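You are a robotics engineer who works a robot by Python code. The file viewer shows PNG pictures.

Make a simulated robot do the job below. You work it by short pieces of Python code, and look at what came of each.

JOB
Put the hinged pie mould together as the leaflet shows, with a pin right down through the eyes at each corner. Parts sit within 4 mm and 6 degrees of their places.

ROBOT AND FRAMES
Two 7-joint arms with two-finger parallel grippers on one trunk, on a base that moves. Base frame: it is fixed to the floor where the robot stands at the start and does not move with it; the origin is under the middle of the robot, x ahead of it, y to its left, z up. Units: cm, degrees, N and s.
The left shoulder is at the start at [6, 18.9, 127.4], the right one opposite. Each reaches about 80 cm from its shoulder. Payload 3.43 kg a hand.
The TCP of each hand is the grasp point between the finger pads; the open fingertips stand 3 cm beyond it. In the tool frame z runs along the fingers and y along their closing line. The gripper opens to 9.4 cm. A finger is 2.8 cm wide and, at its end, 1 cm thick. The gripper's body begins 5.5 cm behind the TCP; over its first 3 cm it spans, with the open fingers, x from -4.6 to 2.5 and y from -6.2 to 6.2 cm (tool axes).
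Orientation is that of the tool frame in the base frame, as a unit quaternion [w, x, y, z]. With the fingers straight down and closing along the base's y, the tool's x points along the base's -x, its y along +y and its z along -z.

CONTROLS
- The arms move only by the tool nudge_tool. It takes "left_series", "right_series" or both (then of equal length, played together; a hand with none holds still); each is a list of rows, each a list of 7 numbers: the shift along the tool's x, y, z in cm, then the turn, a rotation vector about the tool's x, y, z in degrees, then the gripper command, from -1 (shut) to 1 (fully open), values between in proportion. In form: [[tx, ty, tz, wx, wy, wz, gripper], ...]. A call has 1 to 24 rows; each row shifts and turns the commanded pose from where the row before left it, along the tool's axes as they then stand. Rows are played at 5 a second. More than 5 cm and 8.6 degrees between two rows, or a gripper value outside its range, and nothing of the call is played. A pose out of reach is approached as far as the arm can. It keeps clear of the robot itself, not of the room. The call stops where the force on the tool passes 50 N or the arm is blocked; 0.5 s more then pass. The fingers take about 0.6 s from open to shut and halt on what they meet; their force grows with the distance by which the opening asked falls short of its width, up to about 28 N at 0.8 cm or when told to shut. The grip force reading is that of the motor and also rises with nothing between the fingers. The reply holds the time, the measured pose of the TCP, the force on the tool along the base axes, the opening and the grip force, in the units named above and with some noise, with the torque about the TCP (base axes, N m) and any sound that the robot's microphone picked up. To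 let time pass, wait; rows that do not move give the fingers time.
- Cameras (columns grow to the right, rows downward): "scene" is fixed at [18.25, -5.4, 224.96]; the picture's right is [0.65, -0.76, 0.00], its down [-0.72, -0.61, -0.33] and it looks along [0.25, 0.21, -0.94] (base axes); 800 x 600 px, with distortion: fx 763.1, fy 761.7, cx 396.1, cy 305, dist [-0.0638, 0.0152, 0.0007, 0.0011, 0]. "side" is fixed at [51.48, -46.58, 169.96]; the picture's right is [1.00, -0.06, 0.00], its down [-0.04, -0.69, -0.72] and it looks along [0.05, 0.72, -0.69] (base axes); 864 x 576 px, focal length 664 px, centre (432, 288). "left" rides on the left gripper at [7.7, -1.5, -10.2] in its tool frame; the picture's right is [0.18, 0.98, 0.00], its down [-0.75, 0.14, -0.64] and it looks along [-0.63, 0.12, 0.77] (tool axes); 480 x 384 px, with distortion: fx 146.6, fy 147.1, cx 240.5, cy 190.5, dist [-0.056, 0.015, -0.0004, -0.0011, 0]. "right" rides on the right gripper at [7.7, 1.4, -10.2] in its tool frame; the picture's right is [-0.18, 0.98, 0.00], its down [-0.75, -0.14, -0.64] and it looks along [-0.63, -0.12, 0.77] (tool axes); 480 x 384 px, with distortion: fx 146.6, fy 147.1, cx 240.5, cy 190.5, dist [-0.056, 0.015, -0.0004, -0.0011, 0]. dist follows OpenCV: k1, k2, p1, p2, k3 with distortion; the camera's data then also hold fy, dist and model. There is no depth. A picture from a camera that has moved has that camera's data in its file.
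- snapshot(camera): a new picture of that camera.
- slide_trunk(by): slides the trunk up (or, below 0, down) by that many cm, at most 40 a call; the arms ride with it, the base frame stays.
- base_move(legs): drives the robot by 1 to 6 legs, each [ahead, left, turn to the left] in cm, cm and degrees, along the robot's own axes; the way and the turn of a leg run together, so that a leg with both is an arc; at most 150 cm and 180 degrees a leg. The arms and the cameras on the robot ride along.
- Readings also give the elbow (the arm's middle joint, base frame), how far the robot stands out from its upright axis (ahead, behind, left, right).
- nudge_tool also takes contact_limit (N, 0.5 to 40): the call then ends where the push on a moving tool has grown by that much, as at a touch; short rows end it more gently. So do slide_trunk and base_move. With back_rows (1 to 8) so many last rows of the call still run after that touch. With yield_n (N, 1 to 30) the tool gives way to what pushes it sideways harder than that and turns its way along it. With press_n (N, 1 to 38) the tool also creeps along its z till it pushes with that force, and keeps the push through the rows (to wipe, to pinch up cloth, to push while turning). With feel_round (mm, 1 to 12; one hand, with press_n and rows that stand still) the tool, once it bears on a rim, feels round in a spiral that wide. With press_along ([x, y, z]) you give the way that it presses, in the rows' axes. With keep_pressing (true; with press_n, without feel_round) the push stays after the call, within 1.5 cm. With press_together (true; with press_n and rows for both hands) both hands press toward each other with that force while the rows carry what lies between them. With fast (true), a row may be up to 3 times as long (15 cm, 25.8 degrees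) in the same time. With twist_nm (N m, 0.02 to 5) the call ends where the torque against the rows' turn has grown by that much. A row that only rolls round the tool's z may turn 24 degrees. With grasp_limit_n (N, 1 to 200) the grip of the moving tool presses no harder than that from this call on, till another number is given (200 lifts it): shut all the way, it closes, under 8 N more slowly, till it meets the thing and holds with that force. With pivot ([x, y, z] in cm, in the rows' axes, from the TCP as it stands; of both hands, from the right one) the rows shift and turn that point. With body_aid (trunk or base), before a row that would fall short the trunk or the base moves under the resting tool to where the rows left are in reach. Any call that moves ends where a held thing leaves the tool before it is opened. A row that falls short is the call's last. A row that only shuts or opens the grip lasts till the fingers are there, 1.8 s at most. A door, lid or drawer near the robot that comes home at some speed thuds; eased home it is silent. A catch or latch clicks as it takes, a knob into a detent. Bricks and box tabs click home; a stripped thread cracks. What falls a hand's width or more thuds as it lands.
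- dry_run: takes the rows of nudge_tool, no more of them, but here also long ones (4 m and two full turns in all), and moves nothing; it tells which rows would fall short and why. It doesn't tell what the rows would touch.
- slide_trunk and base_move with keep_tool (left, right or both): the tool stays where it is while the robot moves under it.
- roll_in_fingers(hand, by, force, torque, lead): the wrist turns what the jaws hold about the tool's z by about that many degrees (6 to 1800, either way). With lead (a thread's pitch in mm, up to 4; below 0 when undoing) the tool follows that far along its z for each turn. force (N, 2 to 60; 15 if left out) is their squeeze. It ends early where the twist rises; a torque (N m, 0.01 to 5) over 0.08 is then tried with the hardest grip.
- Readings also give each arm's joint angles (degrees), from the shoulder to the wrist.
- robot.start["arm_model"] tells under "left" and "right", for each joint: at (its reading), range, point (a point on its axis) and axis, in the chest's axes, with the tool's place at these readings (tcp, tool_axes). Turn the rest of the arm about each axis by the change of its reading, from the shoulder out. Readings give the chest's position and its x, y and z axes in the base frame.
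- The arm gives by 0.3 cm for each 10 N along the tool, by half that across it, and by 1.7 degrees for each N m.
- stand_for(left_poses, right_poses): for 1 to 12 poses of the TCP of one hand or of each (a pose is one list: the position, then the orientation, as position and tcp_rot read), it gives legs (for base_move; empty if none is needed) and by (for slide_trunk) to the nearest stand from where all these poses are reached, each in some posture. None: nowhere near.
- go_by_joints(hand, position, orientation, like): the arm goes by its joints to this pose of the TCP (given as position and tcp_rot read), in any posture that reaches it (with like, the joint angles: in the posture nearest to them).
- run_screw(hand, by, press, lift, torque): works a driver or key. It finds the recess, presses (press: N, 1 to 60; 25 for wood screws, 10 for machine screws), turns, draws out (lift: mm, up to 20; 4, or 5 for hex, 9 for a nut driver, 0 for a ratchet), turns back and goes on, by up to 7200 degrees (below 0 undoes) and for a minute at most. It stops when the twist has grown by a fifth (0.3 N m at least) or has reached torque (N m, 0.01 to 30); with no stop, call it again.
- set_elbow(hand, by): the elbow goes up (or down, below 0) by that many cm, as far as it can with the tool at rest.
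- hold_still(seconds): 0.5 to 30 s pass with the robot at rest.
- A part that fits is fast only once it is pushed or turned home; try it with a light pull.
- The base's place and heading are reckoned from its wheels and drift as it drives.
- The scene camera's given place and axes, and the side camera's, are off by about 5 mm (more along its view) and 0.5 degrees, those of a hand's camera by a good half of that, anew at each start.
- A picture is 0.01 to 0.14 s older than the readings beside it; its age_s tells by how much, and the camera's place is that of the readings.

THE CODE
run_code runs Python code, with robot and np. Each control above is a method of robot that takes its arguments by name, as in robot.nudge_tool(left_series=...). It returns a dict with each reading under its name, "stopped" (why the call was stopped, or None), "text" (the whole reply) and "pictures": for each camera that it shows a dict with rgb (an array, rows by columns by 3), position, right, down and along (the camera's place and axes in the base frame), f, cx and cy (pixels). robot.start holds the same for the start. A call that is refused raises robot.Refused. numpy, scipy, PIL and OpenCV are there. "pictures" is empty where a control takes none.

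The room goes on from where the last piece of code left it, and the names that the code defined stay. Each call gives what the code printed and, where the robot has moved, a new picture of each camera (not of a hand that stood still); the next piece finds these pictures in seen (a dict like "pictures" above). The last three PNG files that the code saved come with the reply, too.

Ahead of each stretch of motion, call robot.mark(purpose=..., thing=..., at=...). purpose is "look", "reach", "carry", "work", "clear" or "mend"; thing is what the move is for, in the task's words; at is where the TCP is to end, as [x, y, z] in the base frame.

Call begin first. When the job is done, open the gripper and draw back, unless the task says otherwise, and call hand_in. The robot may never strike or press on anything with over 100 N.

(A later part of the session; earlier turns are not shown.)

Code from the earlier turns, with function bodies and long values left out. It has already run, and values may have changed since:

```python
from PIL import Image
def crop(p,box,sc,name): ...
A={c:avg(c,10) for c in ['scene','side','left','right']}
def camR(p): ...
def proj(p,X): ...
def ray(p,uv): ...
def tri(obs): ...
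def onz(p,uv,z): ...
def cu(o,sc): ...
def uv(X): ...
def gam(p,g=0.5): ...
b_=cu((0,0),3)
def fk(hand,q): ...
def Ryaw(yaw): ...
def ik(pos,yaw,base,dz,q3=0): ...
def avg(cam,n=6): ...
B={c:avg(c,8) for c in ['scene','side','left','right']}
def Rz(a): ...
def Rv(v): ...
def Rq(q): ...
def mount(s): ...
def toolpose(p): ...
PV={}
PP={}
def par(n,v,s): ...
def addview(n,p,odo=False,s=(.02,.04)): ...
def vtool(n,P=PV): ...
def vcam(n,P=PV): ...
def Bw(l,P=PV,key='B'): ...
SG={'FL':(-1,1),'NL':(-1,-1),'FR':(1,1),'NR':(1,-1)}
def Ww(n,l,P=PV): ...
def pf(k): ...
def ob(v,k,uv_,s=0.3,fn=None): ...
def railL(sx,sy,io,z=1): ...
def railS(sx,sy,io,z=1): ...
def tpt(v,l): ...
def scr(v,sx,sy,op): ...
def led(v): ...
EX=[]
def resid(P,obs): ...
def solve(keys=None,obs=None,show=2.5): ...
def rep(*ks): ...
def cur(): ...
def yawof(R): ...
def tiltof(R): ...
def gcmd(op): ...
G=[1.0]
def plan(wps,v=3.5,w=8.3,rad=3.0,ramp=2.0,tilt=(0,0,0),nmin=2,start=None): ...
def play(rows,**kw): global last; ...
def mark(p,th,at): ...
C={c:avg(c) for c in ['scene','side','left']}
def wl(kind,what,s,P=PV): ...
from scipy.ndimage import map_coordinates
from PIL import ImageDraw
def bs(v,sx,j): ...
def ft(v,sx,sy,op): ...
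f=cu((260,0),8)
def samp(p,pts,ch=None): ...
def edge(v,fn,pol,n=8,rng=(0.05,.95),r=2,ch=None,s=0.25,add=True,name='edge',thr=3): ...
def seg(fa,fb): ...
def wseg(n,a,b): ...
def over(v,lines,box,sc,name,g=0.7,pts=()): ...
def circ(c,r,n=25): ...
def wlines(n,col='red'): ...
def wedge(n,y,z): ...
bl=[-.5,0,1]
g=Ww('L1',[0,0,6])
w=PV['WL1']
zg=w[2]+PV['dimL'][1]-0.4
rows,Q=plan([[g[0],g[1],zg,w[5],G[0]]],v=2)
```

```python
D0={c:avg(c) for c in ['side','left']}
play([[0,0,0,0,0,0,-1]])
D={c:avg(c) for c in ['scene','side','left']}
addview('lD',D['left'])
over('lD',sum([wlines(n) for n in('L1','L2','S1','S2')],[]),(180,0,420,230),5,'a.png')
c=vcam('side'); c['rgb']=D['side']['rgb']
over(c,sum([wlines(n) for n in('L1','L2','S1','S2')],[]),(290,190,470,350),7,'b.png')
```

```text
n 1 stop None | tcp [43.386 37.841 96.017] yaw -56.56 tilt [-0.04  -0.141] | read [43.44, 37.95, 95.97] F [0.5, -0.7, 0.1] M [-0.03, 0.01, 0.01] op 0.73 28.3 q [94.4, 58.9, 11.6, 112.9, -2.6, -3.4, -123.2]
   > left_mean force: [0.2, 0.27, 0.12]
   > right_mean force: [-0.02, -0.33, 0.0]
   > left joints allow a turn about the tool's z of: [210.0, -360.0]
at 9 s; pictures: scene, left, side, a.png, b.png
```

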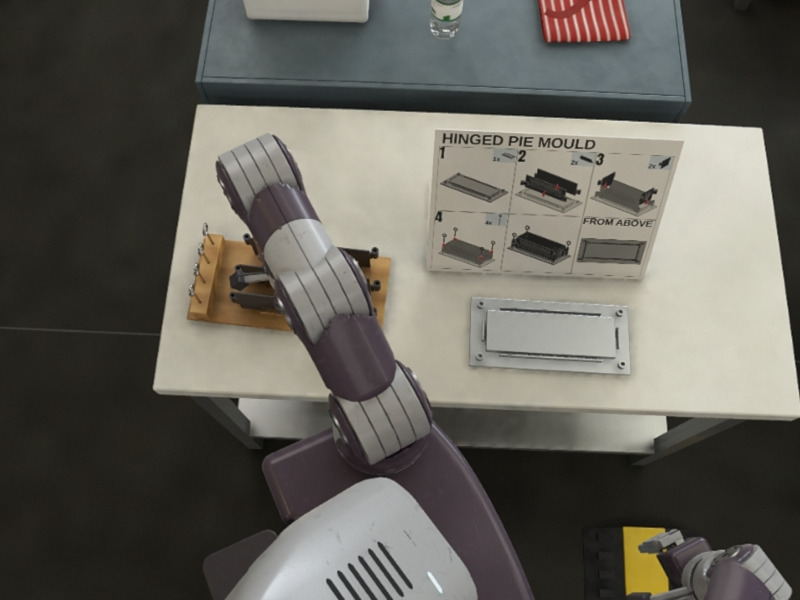

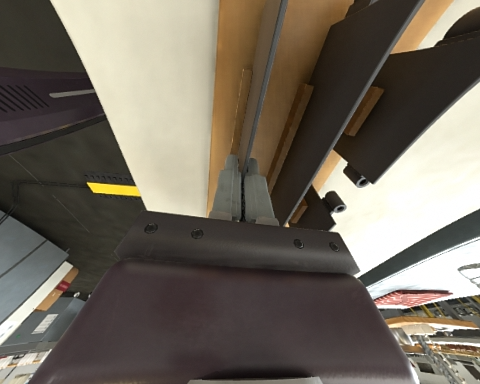

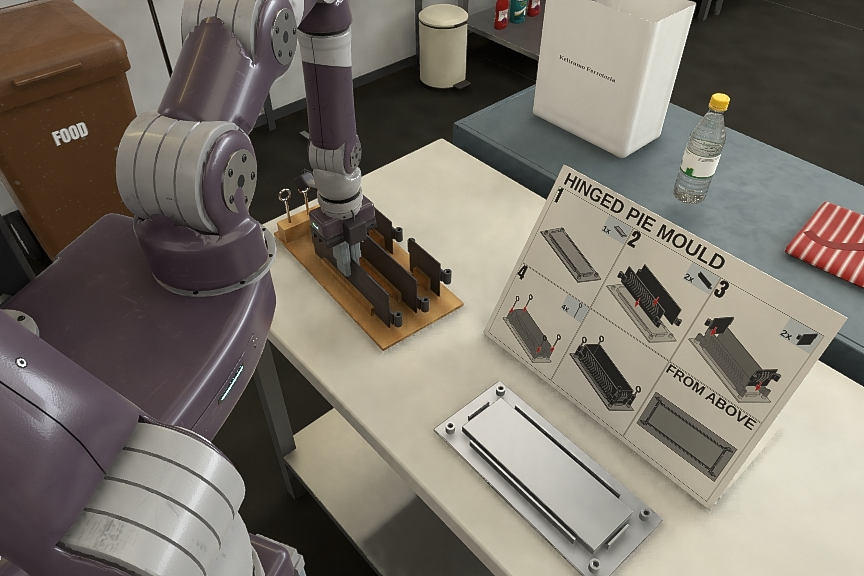

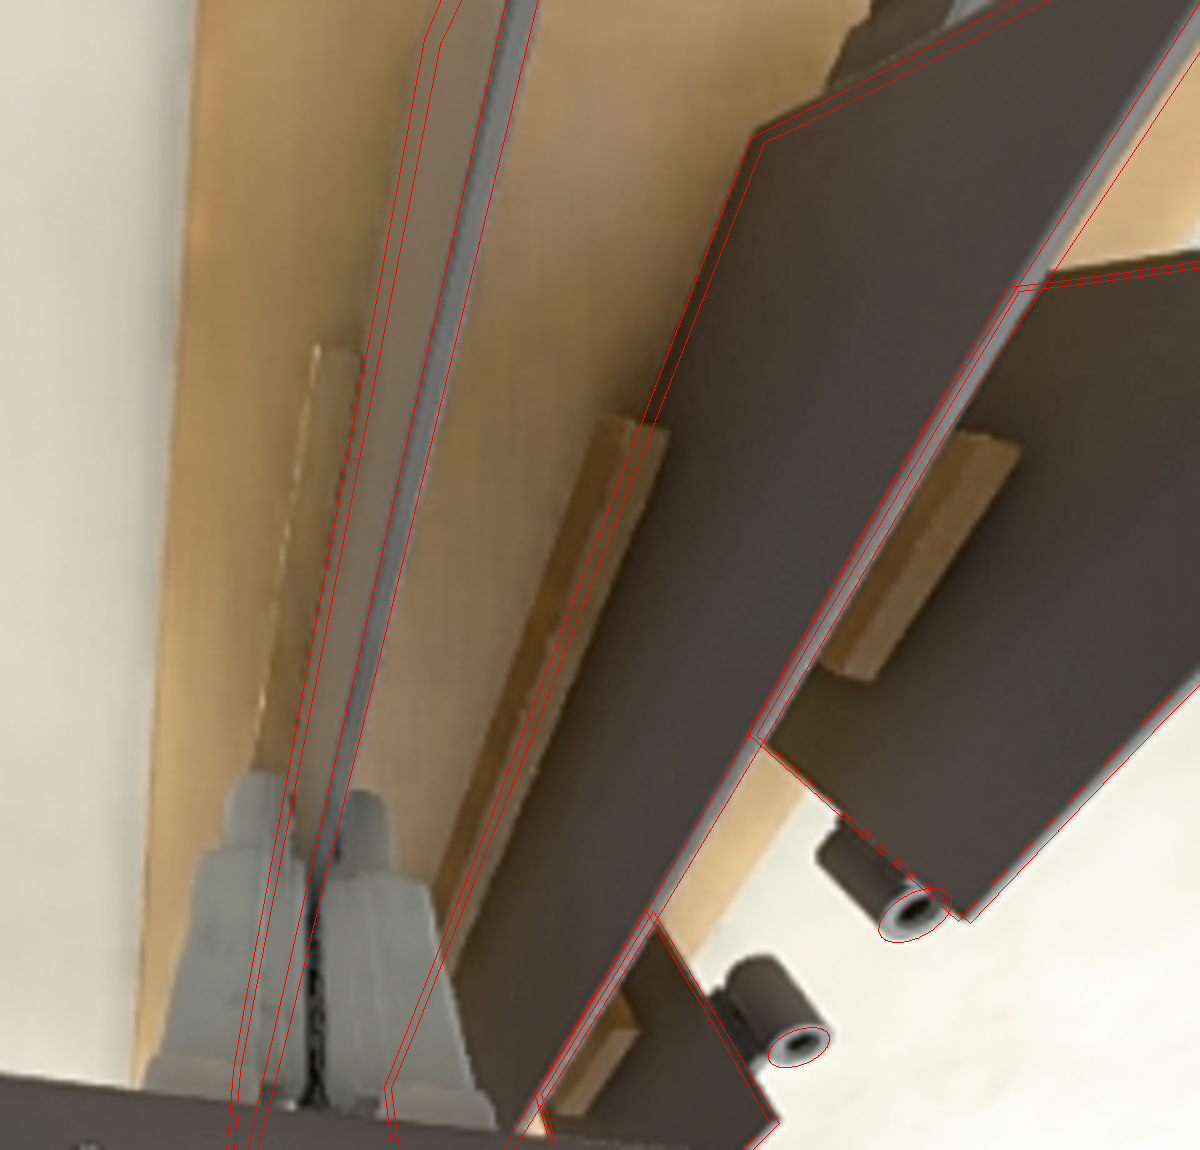

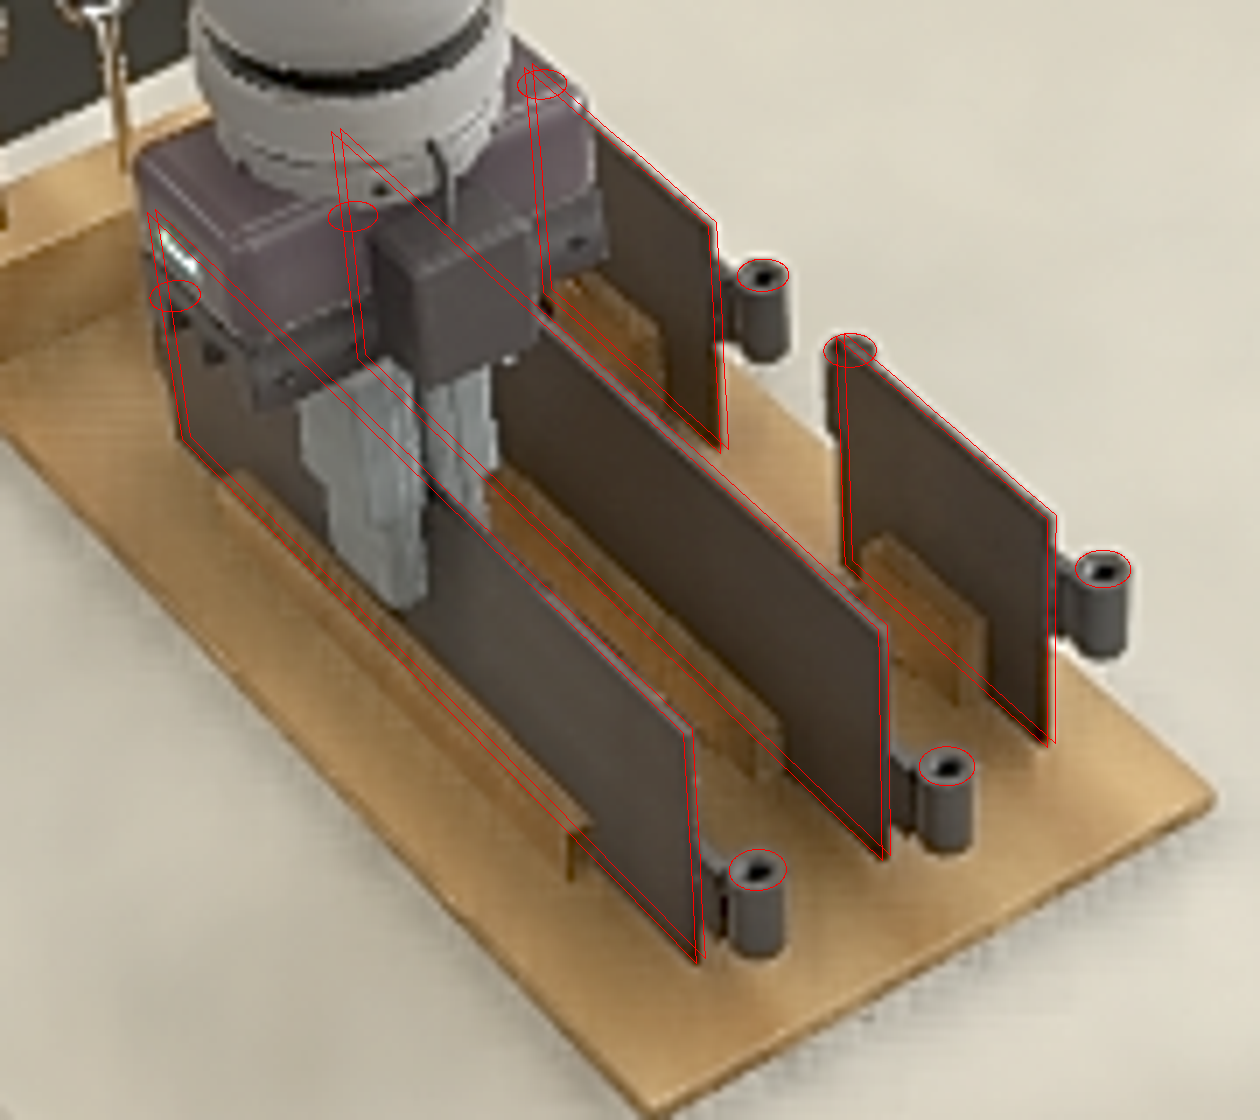

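```python
t,R=vtool('lD')
def tl(v,l): t,R=vtool(v); return np.asarray(l,float)@R.T+t
print('wall in tool',R.T@(Ww('L1',[0,0,6])-t))
ls=[(tl('lD',[[1.33,y,-4],[1.33,y,3]]),c) for y,c in[(-.365,'red'),(.365,'red'),(0,'cyan')]]
over('lD',ls,(200,140,290,230),14,'a.png')
crop(gam(D['left'],.6),(200,140,290,230),14,'b.png')
crop(gam(D['side'],.6),(320,225,380,290),18,'c.png')
```

```text
wall in tool [-0.098 -0.001  1.165]
at 9 s; pictures: a.png, b.png, c.png
```

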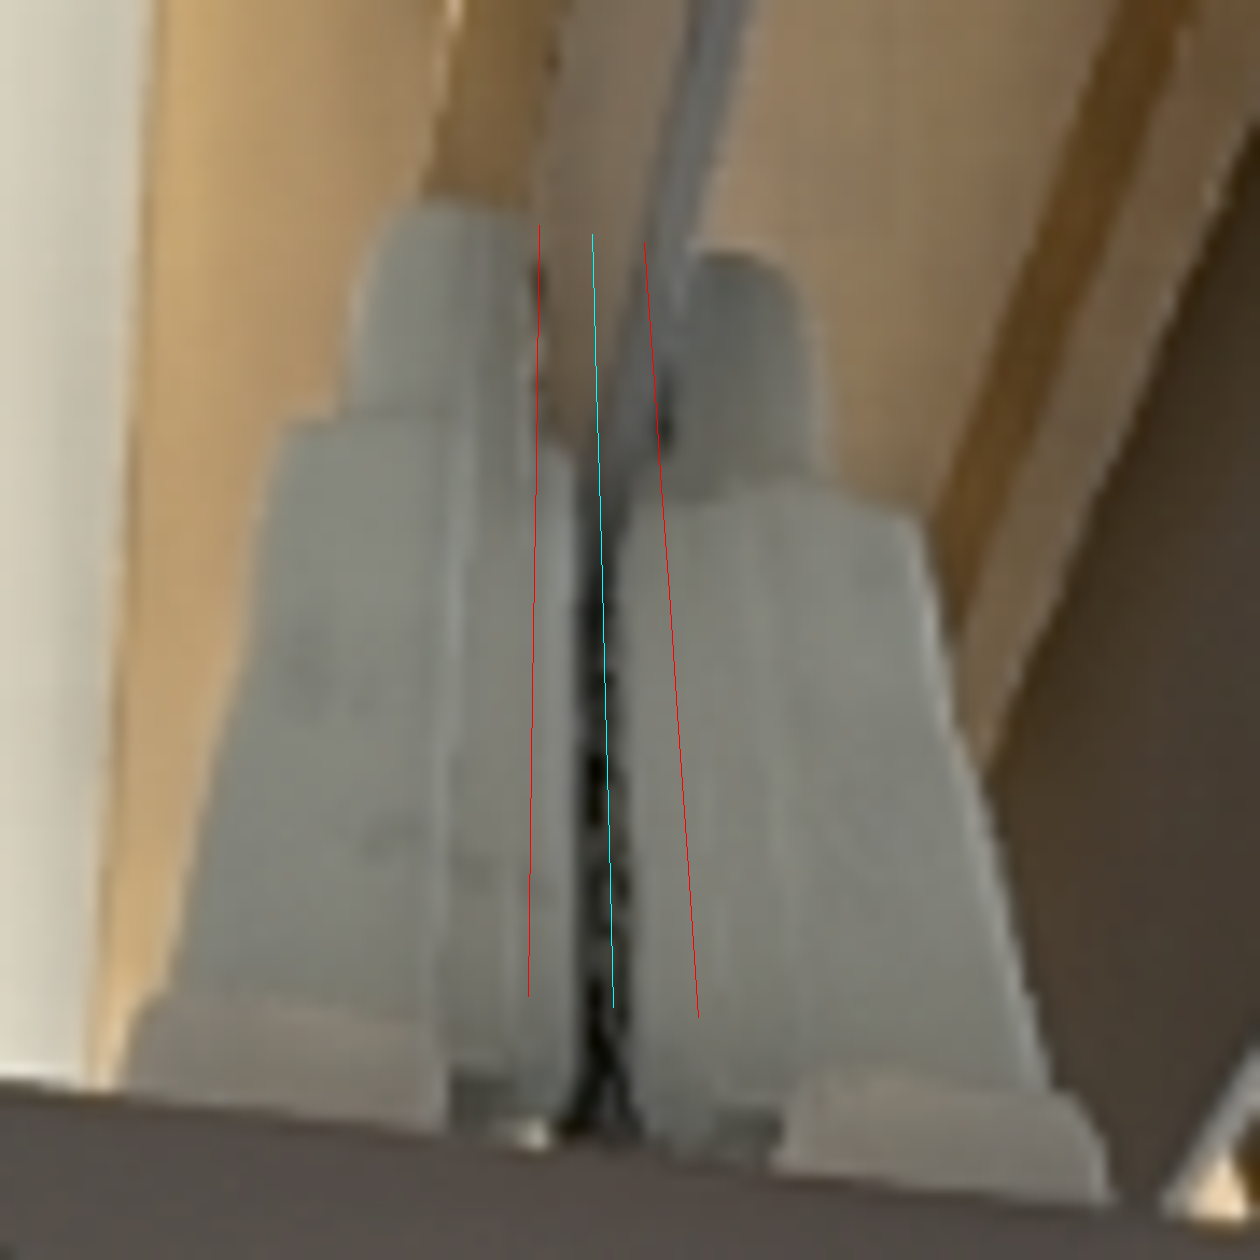

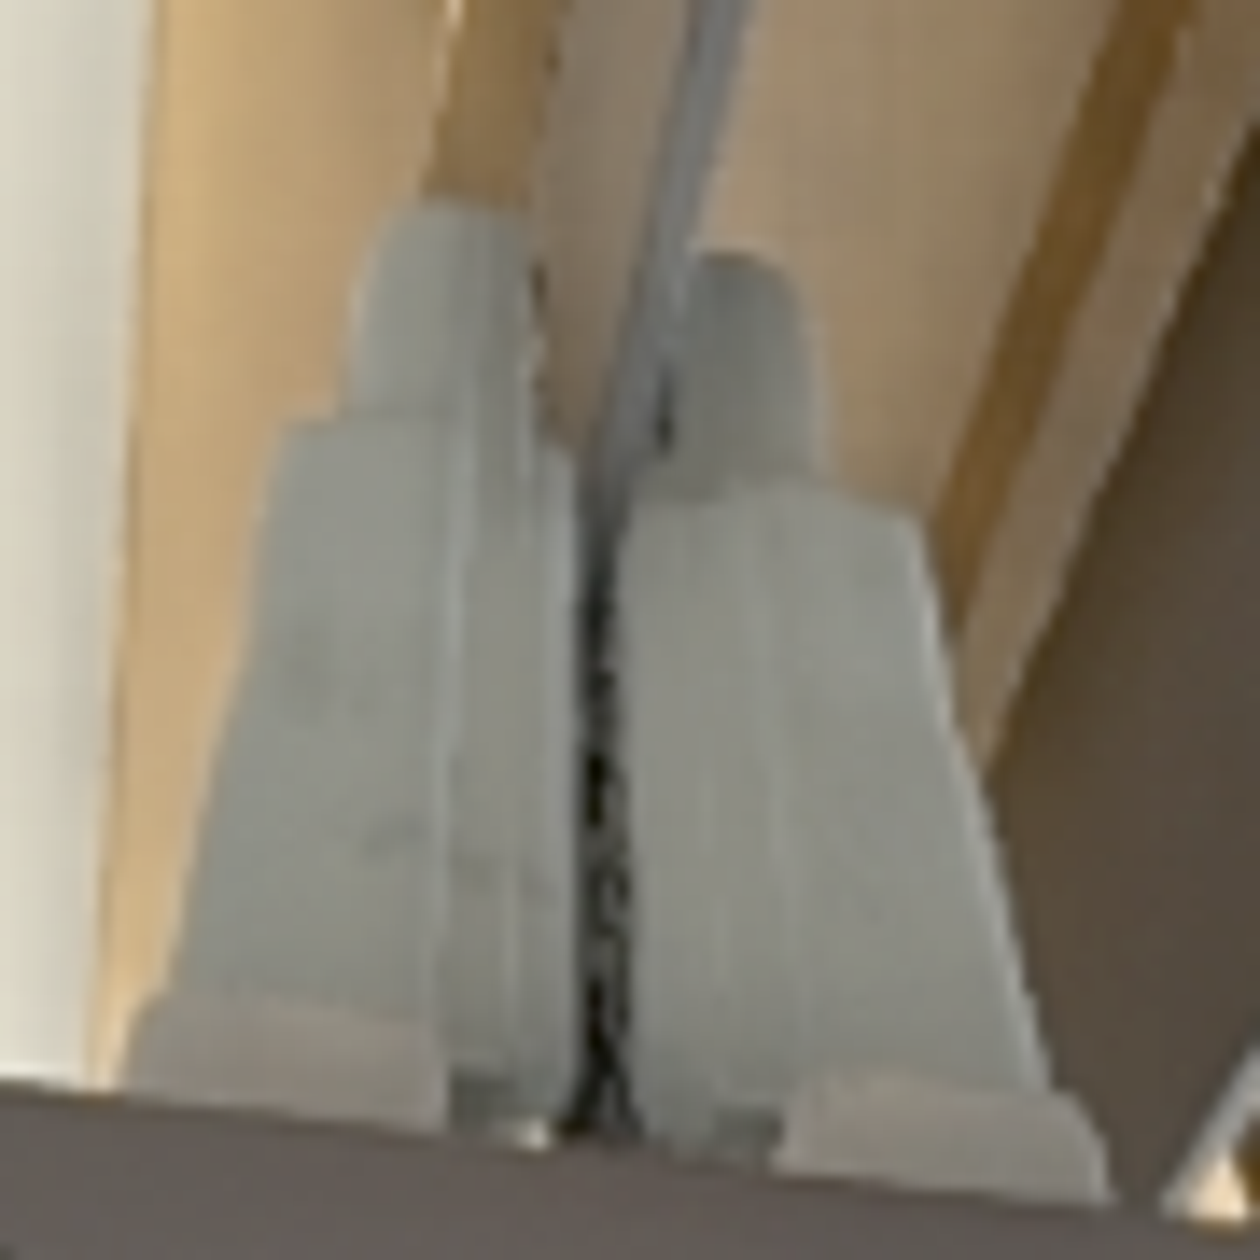

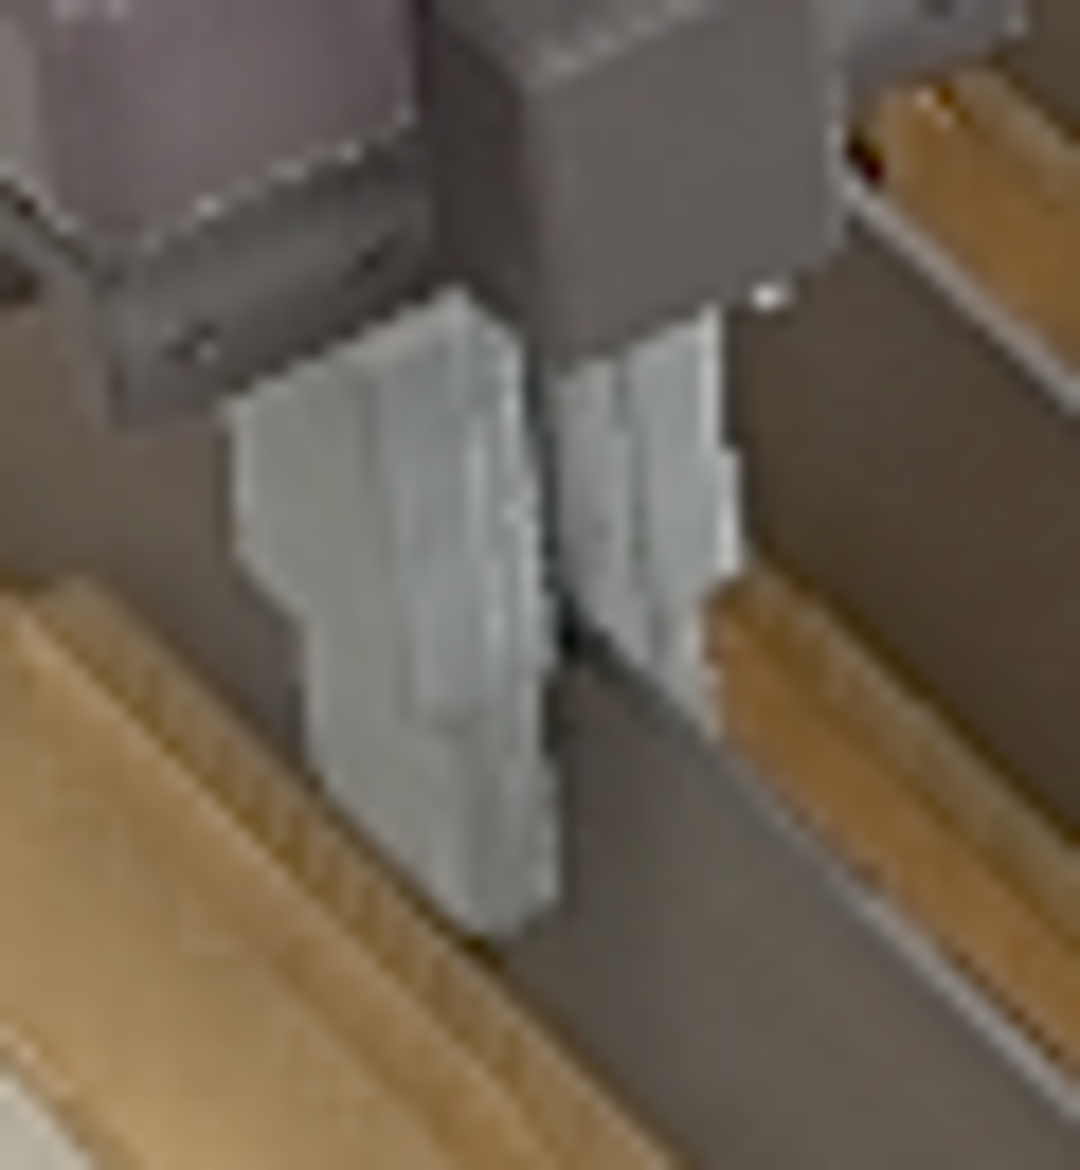

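```python
def multi(items,name):
    ims=[]
    for p,box,sc in items:
        im=Image.fromarray(p['rgb'] if isinstance(p,dict) else p).crop(box); ims.append(im.resize((int(im.width*sc),int(im.height*sc)),Image.BICUBIC))
    o=Image.new('RGB',(sum(i.width for i in ims),max(i.height for i in ims))); x=0
    for i in ims: o.paste(i,(x,0)); x+=i.width
    o.save(name)
multi([(B['left'],(140,140,200,220),13),(B['left'],(272,155,332,235),13)],'a.png')
multi([(B['right'],(148,155,208,235),13),(B['right'],(280,135,340,215),13)],'b.png')
multi([(gam(B['side'],.7),(460,100,500,150),18),(gam(A['side'],.7),(200,70,240,120),18)],'c.png')
```

```text
at 9 s; pictures: a.png, b.png, c.png
```

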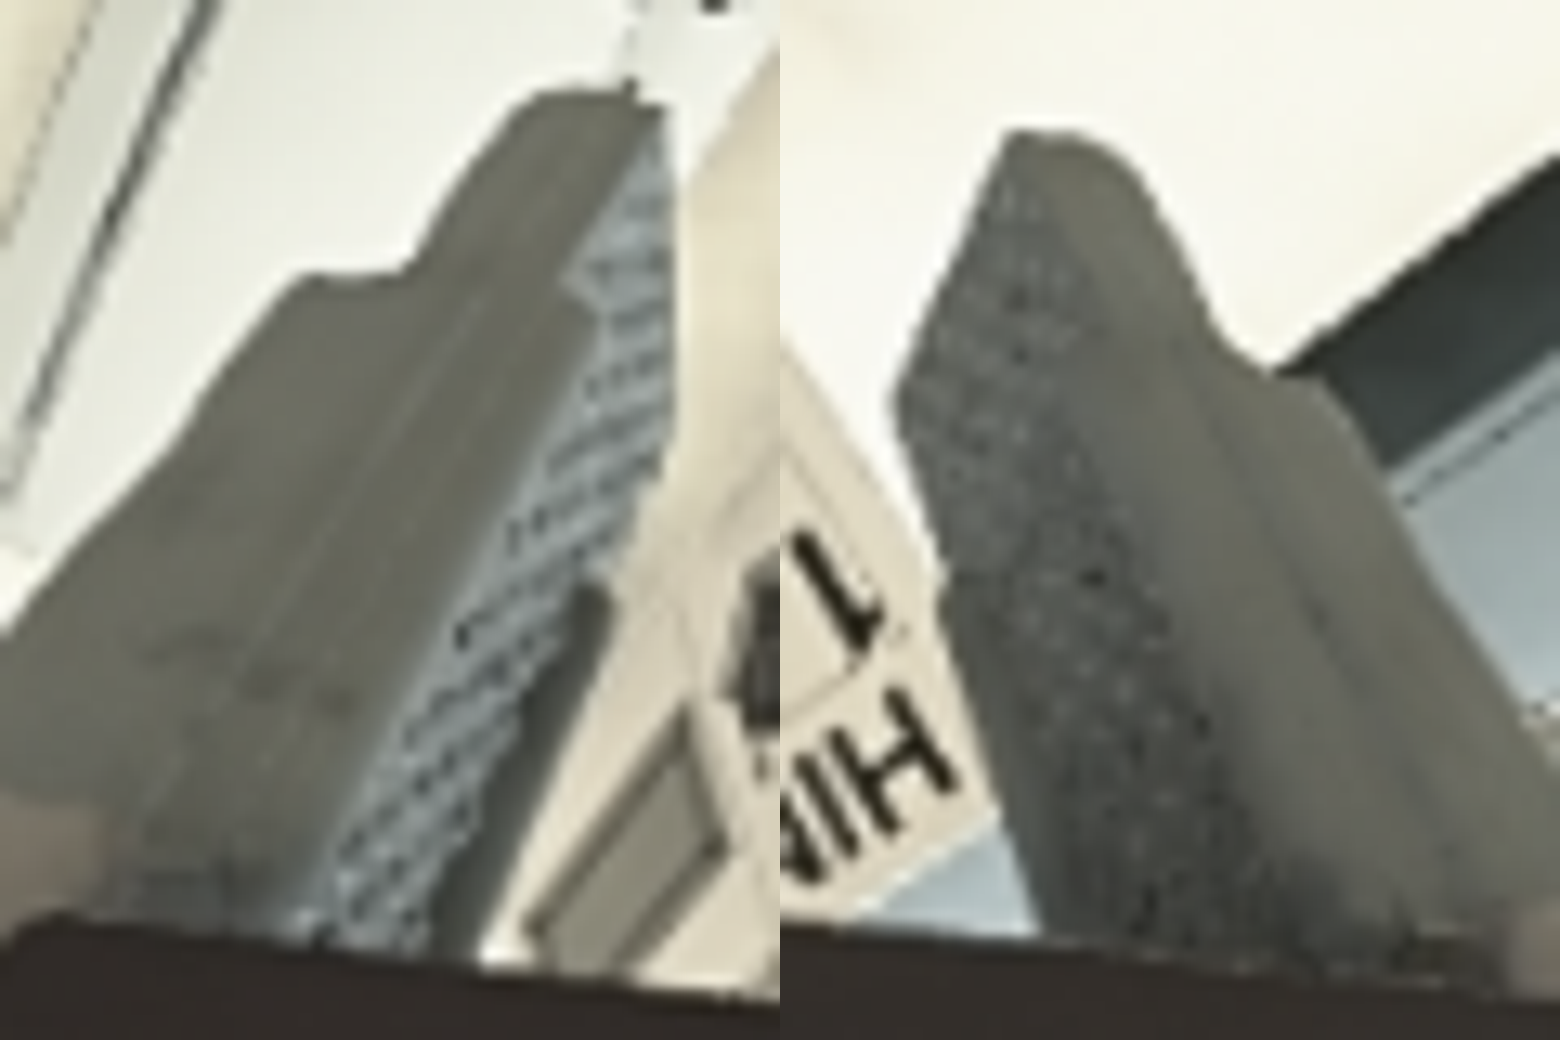

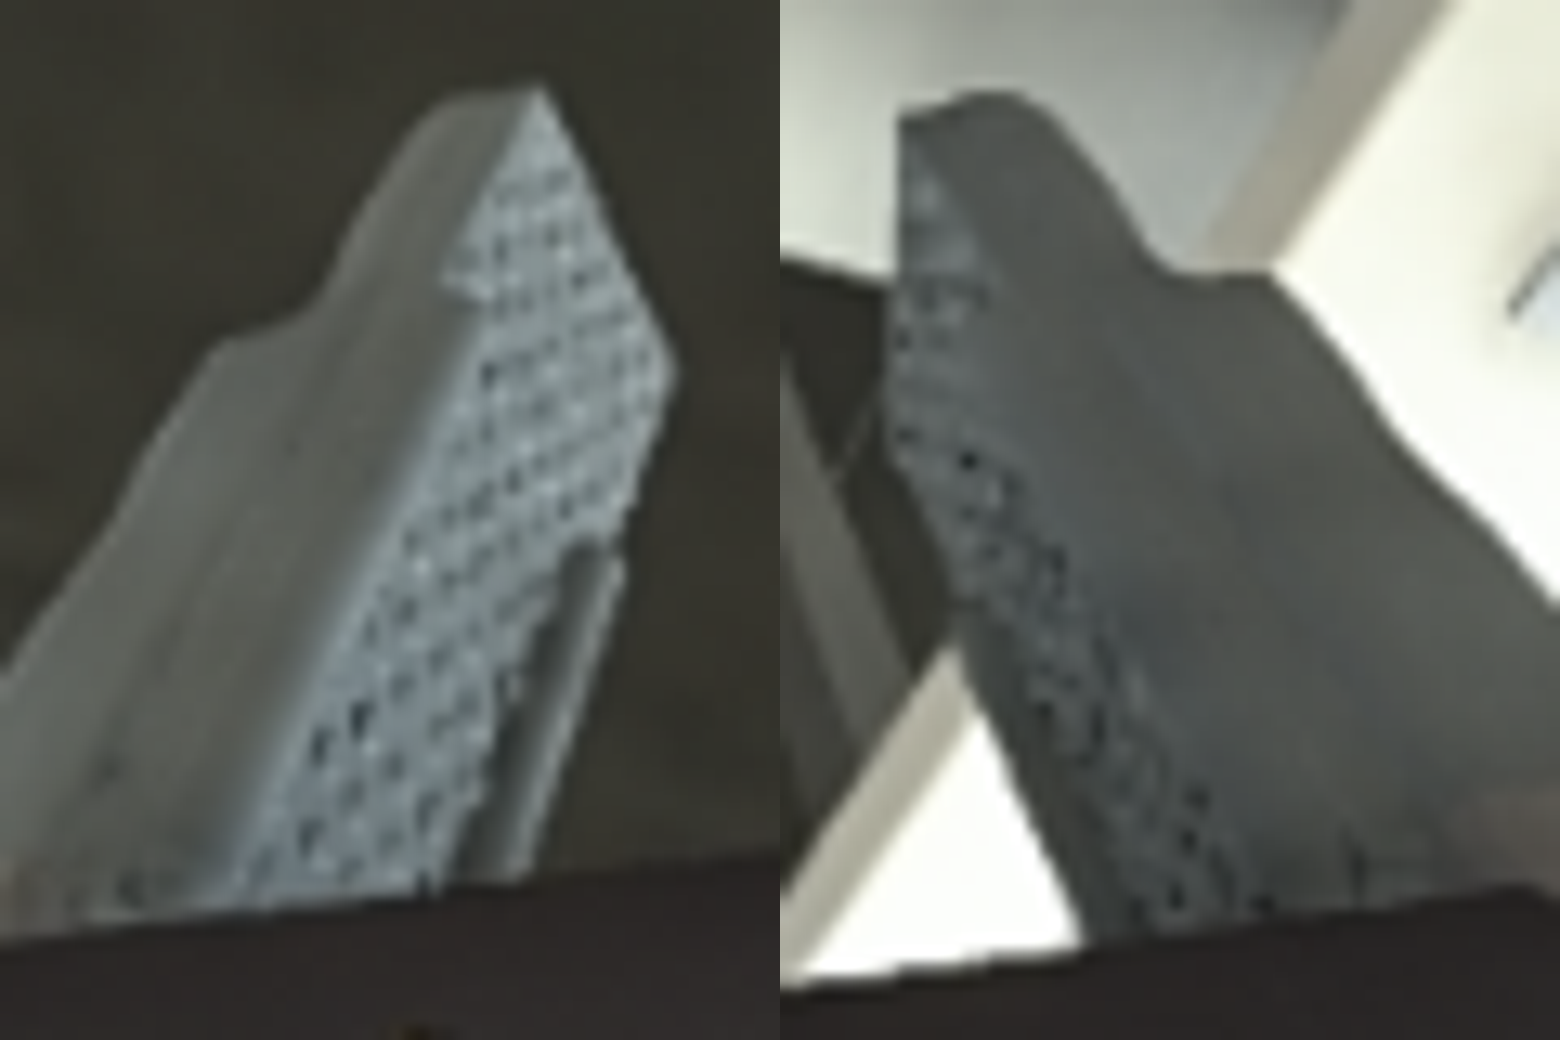

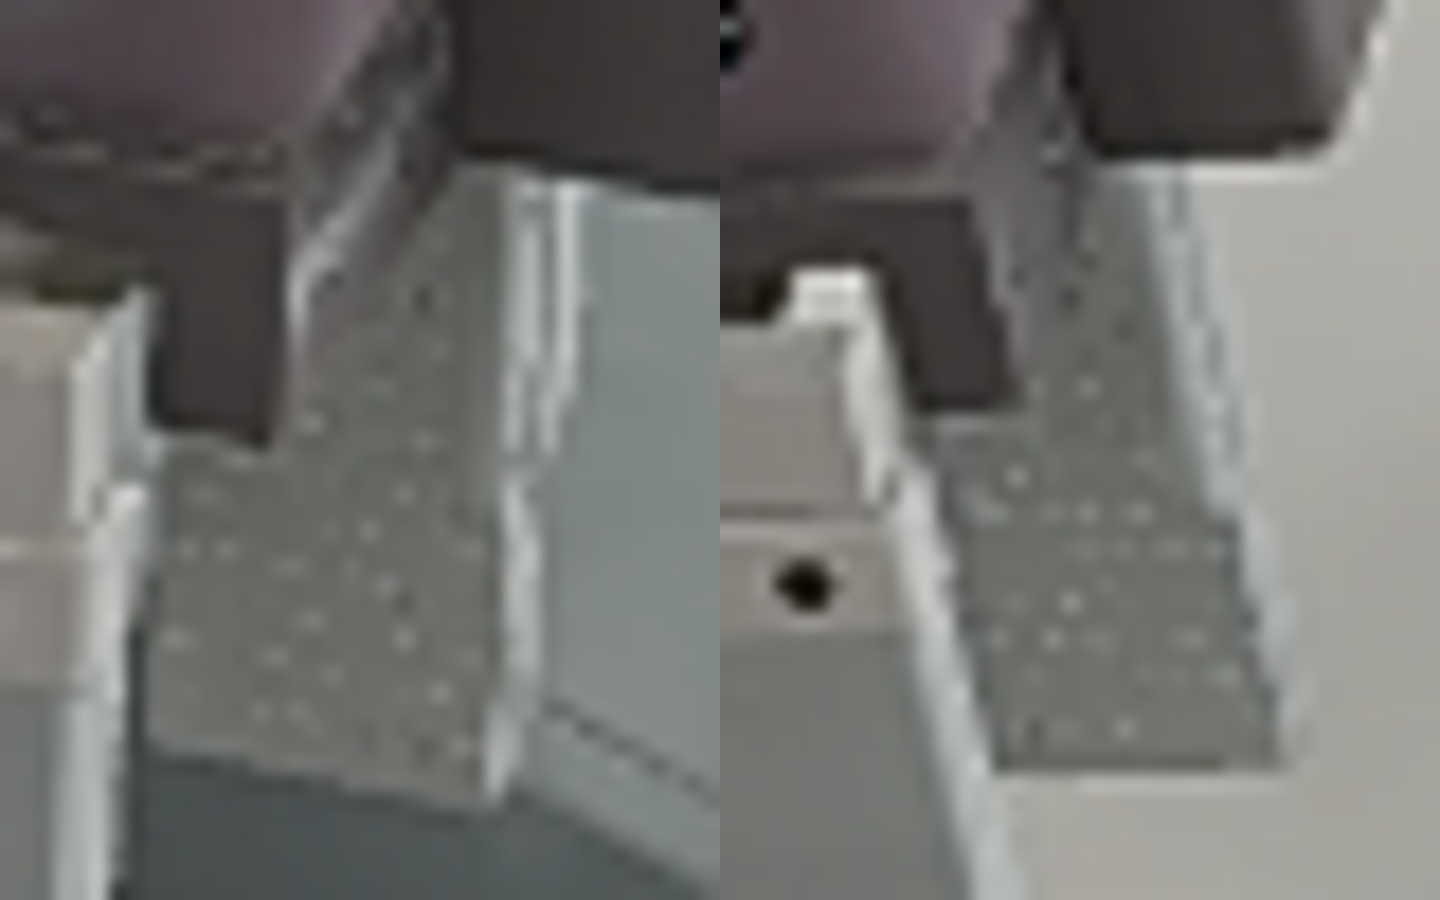

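```python
t,R=vtool('lD'); w=PV['WL1']
Rw=Rz(w[5])@Rv([w[3],w[4],0]); H0=(R.T@(w[:3]-t), R.T@Rw); print(H0)
dest=Bw([0,PV['sock'][1]-PV['eoff'][0],7.2])
mark('carry','first long wall',dest)
rows,Q=plan([[t[0],t[1],t[2]+1.9,yawof(R),-1]],v=1.5); play(rows)
E={c:avg(c) for c in ['side','left']}; addview('lE',E['left'])
def wlocal(k):
    L=PV['dim'+k][0]; h=PV['dimL'][1]; t=PV['wt'][0]/2
    return [np.array([[-L,y,0],[L,y,0],[L,y,h],[-L,y,h],[-L,y,0]]) for y in(-t,t)]+[circ(wl(k,'eye',s),.66) for s in(-1,1)]
def held(v,k,H): return [tl(v,l@H[1].T+H[0]) for l in wlocal(k)]
def fx(cam,pics): c=vcam(cam); c['rgb']=pics[cam]['rgb']; c['f32']=pics[cam]['f32']; return c
over('lE',held('lE','L',H0),(200,0,320,200),6,'a.png'); over(fx('side',E),held('lE','L',H0),(300,200,430,340),8,'b.png')
```

```text
(array([-0.085, -0.054,  7.164]), array([[-1.   ,  0.001, -0.002],
       [ 0.001,  1.   ,  0.009],
       [ 0.002,  0.009, -1.   ]]))
n 4 stop None | tcp [43.399 37.718 97.834] yaw -56.63 tilt [ 0.098 -0.146] | read [43.45, 37.72, 98.0] F [0.5, 0.1, -2.3] M [0.0, 0.01, -0.01] op 0.73 28.3 q [94.4, 55.4, 11.1, 115.5, -4.3, -2.2, -121.5]
   > left joints allow a turn about the tool's z of: [210.0, -360.0]
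at 10 s; pictures: scene, left, side, a.png, b.png
```

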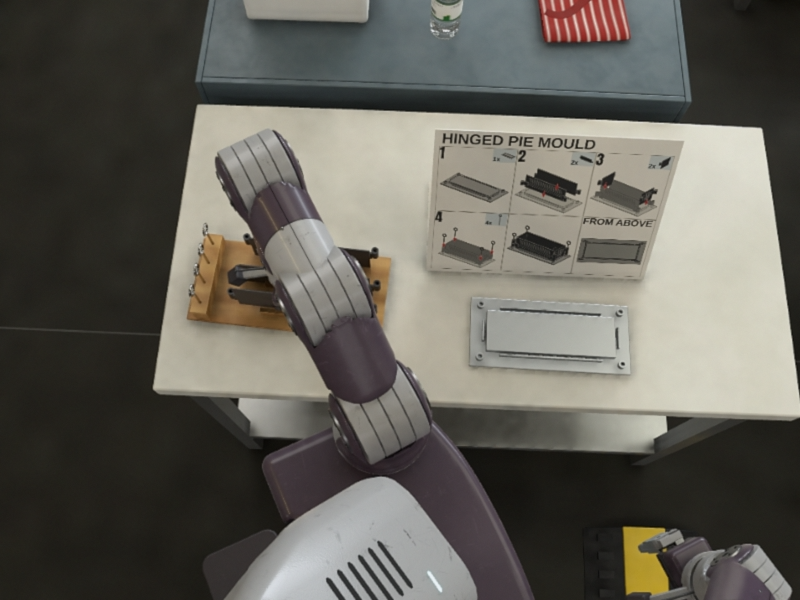

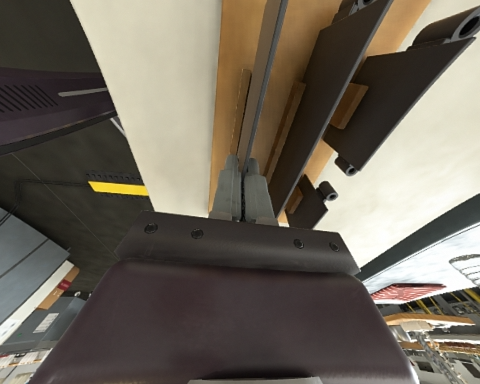

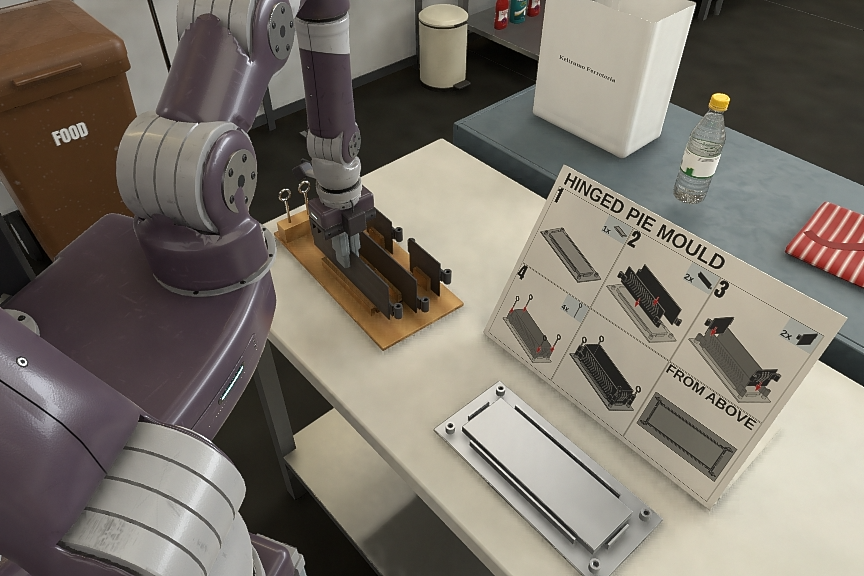

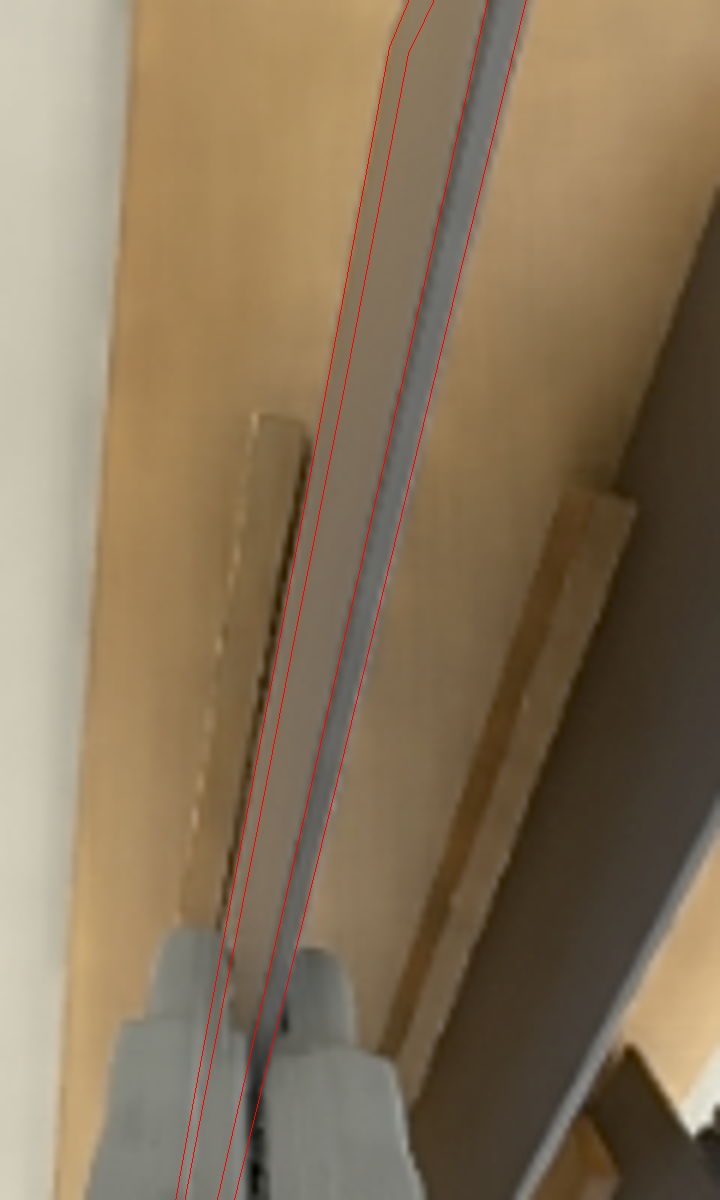

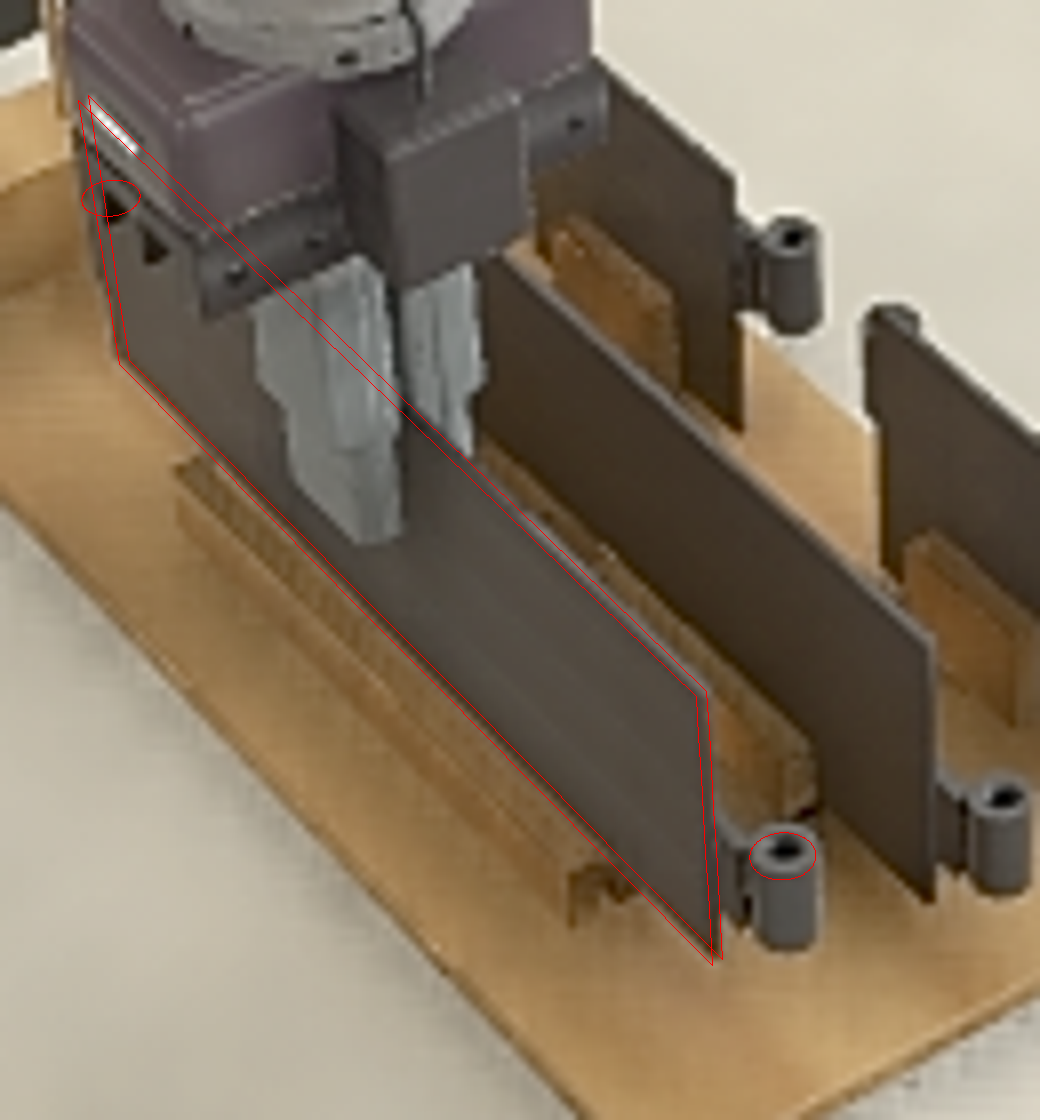

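```python
t,R=cur(); y0=yawof(R); ex=Rz(y0)[:,0]; by=PV['B'][3]
d=Bw([-0.09,PV['sock'][1]-PV['eoff'][0],7.16+1.17+0.6])
rows,Q=plan([[t[0],t[1],100.8,y0,-1],[*(t+ex*21)[:2],100.8,y0,-1],[d[0],d[1],100.3,by,-1],[*d,by,-1]],v=3.0,rad=[(1.8,3),9,(5,2.2)],ramp=3)
print(len(rows),robot.dry_run(left_series=rows)['text'])
play(rows)
F={c:avg(c) for c in ['scene','side','left','right']}; addview('lF',F['left']); addview('rF',F['right'])
def blines(key='B',col='cyan'):
    p=PV['plat']; rl=PV['rl']; rs=PV['rs']; o=PV['outer']
    rect=lambda x0,x1,y0,y1,z:np.array([[x0,y0,z],[x1,y0,z],[x1,y1,z],[x0,y1,z],[x0,y0,z]])
    ls=[rect(-p[0],p[0],-p[1],p[1],p[2]),rect(-o[0],o[0],-o[1],o[1],0)]
    for s in(-1,1): ls+=[rect(-rl[0],rl[0],s*rl[1],s*rl[2],rl[3]),rect(s*rs[1],s*rs[2],-rs[0],rs[0],rl[3])]
    ls+=[circ(PV['sock']*[a,b,1],.66) for a,b in SG.values()]
    return [(np.array([Bw(x,PV,key) for x in l]),col) for l in ls]
over('lF',held('lF','L',H0)+blines(),(130,0,330,225),6,'a.png',g=1); over(fx('side',F),held('lF','L',H0)+blines(),(425,320,680,576),5.5,'b.png')
over('rF',held('lF','L',H0)+blines(),(325,30,480,190),8,'c.png')
```

```text
20 every row is in reach
n 20 stop stopped in row 10 (left hand): the held thing left the tool; the commanded pose is now the measured one | tcp [ 55.555  20.584 100.764] yaw -56.41 tilt [0.457 0.228] | read [55.59, 20.59, 100.68] F [0.6, -0.2, 0.4] M [0.03, 0.01, 0.01] op 0.01 22.4 q [52.8, 43.7, 20.8, 123.8, 3.1, -8.3, -87.2]
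   > left joints allow a turn about the tool's z of: [80.0, -360.0]
   > stopped in row 10 (left hand): the held thing left the tool; the commanded pose is now the measured one
at 12 s; pictures: scene, left, side, a.png, b.png, c.png
```

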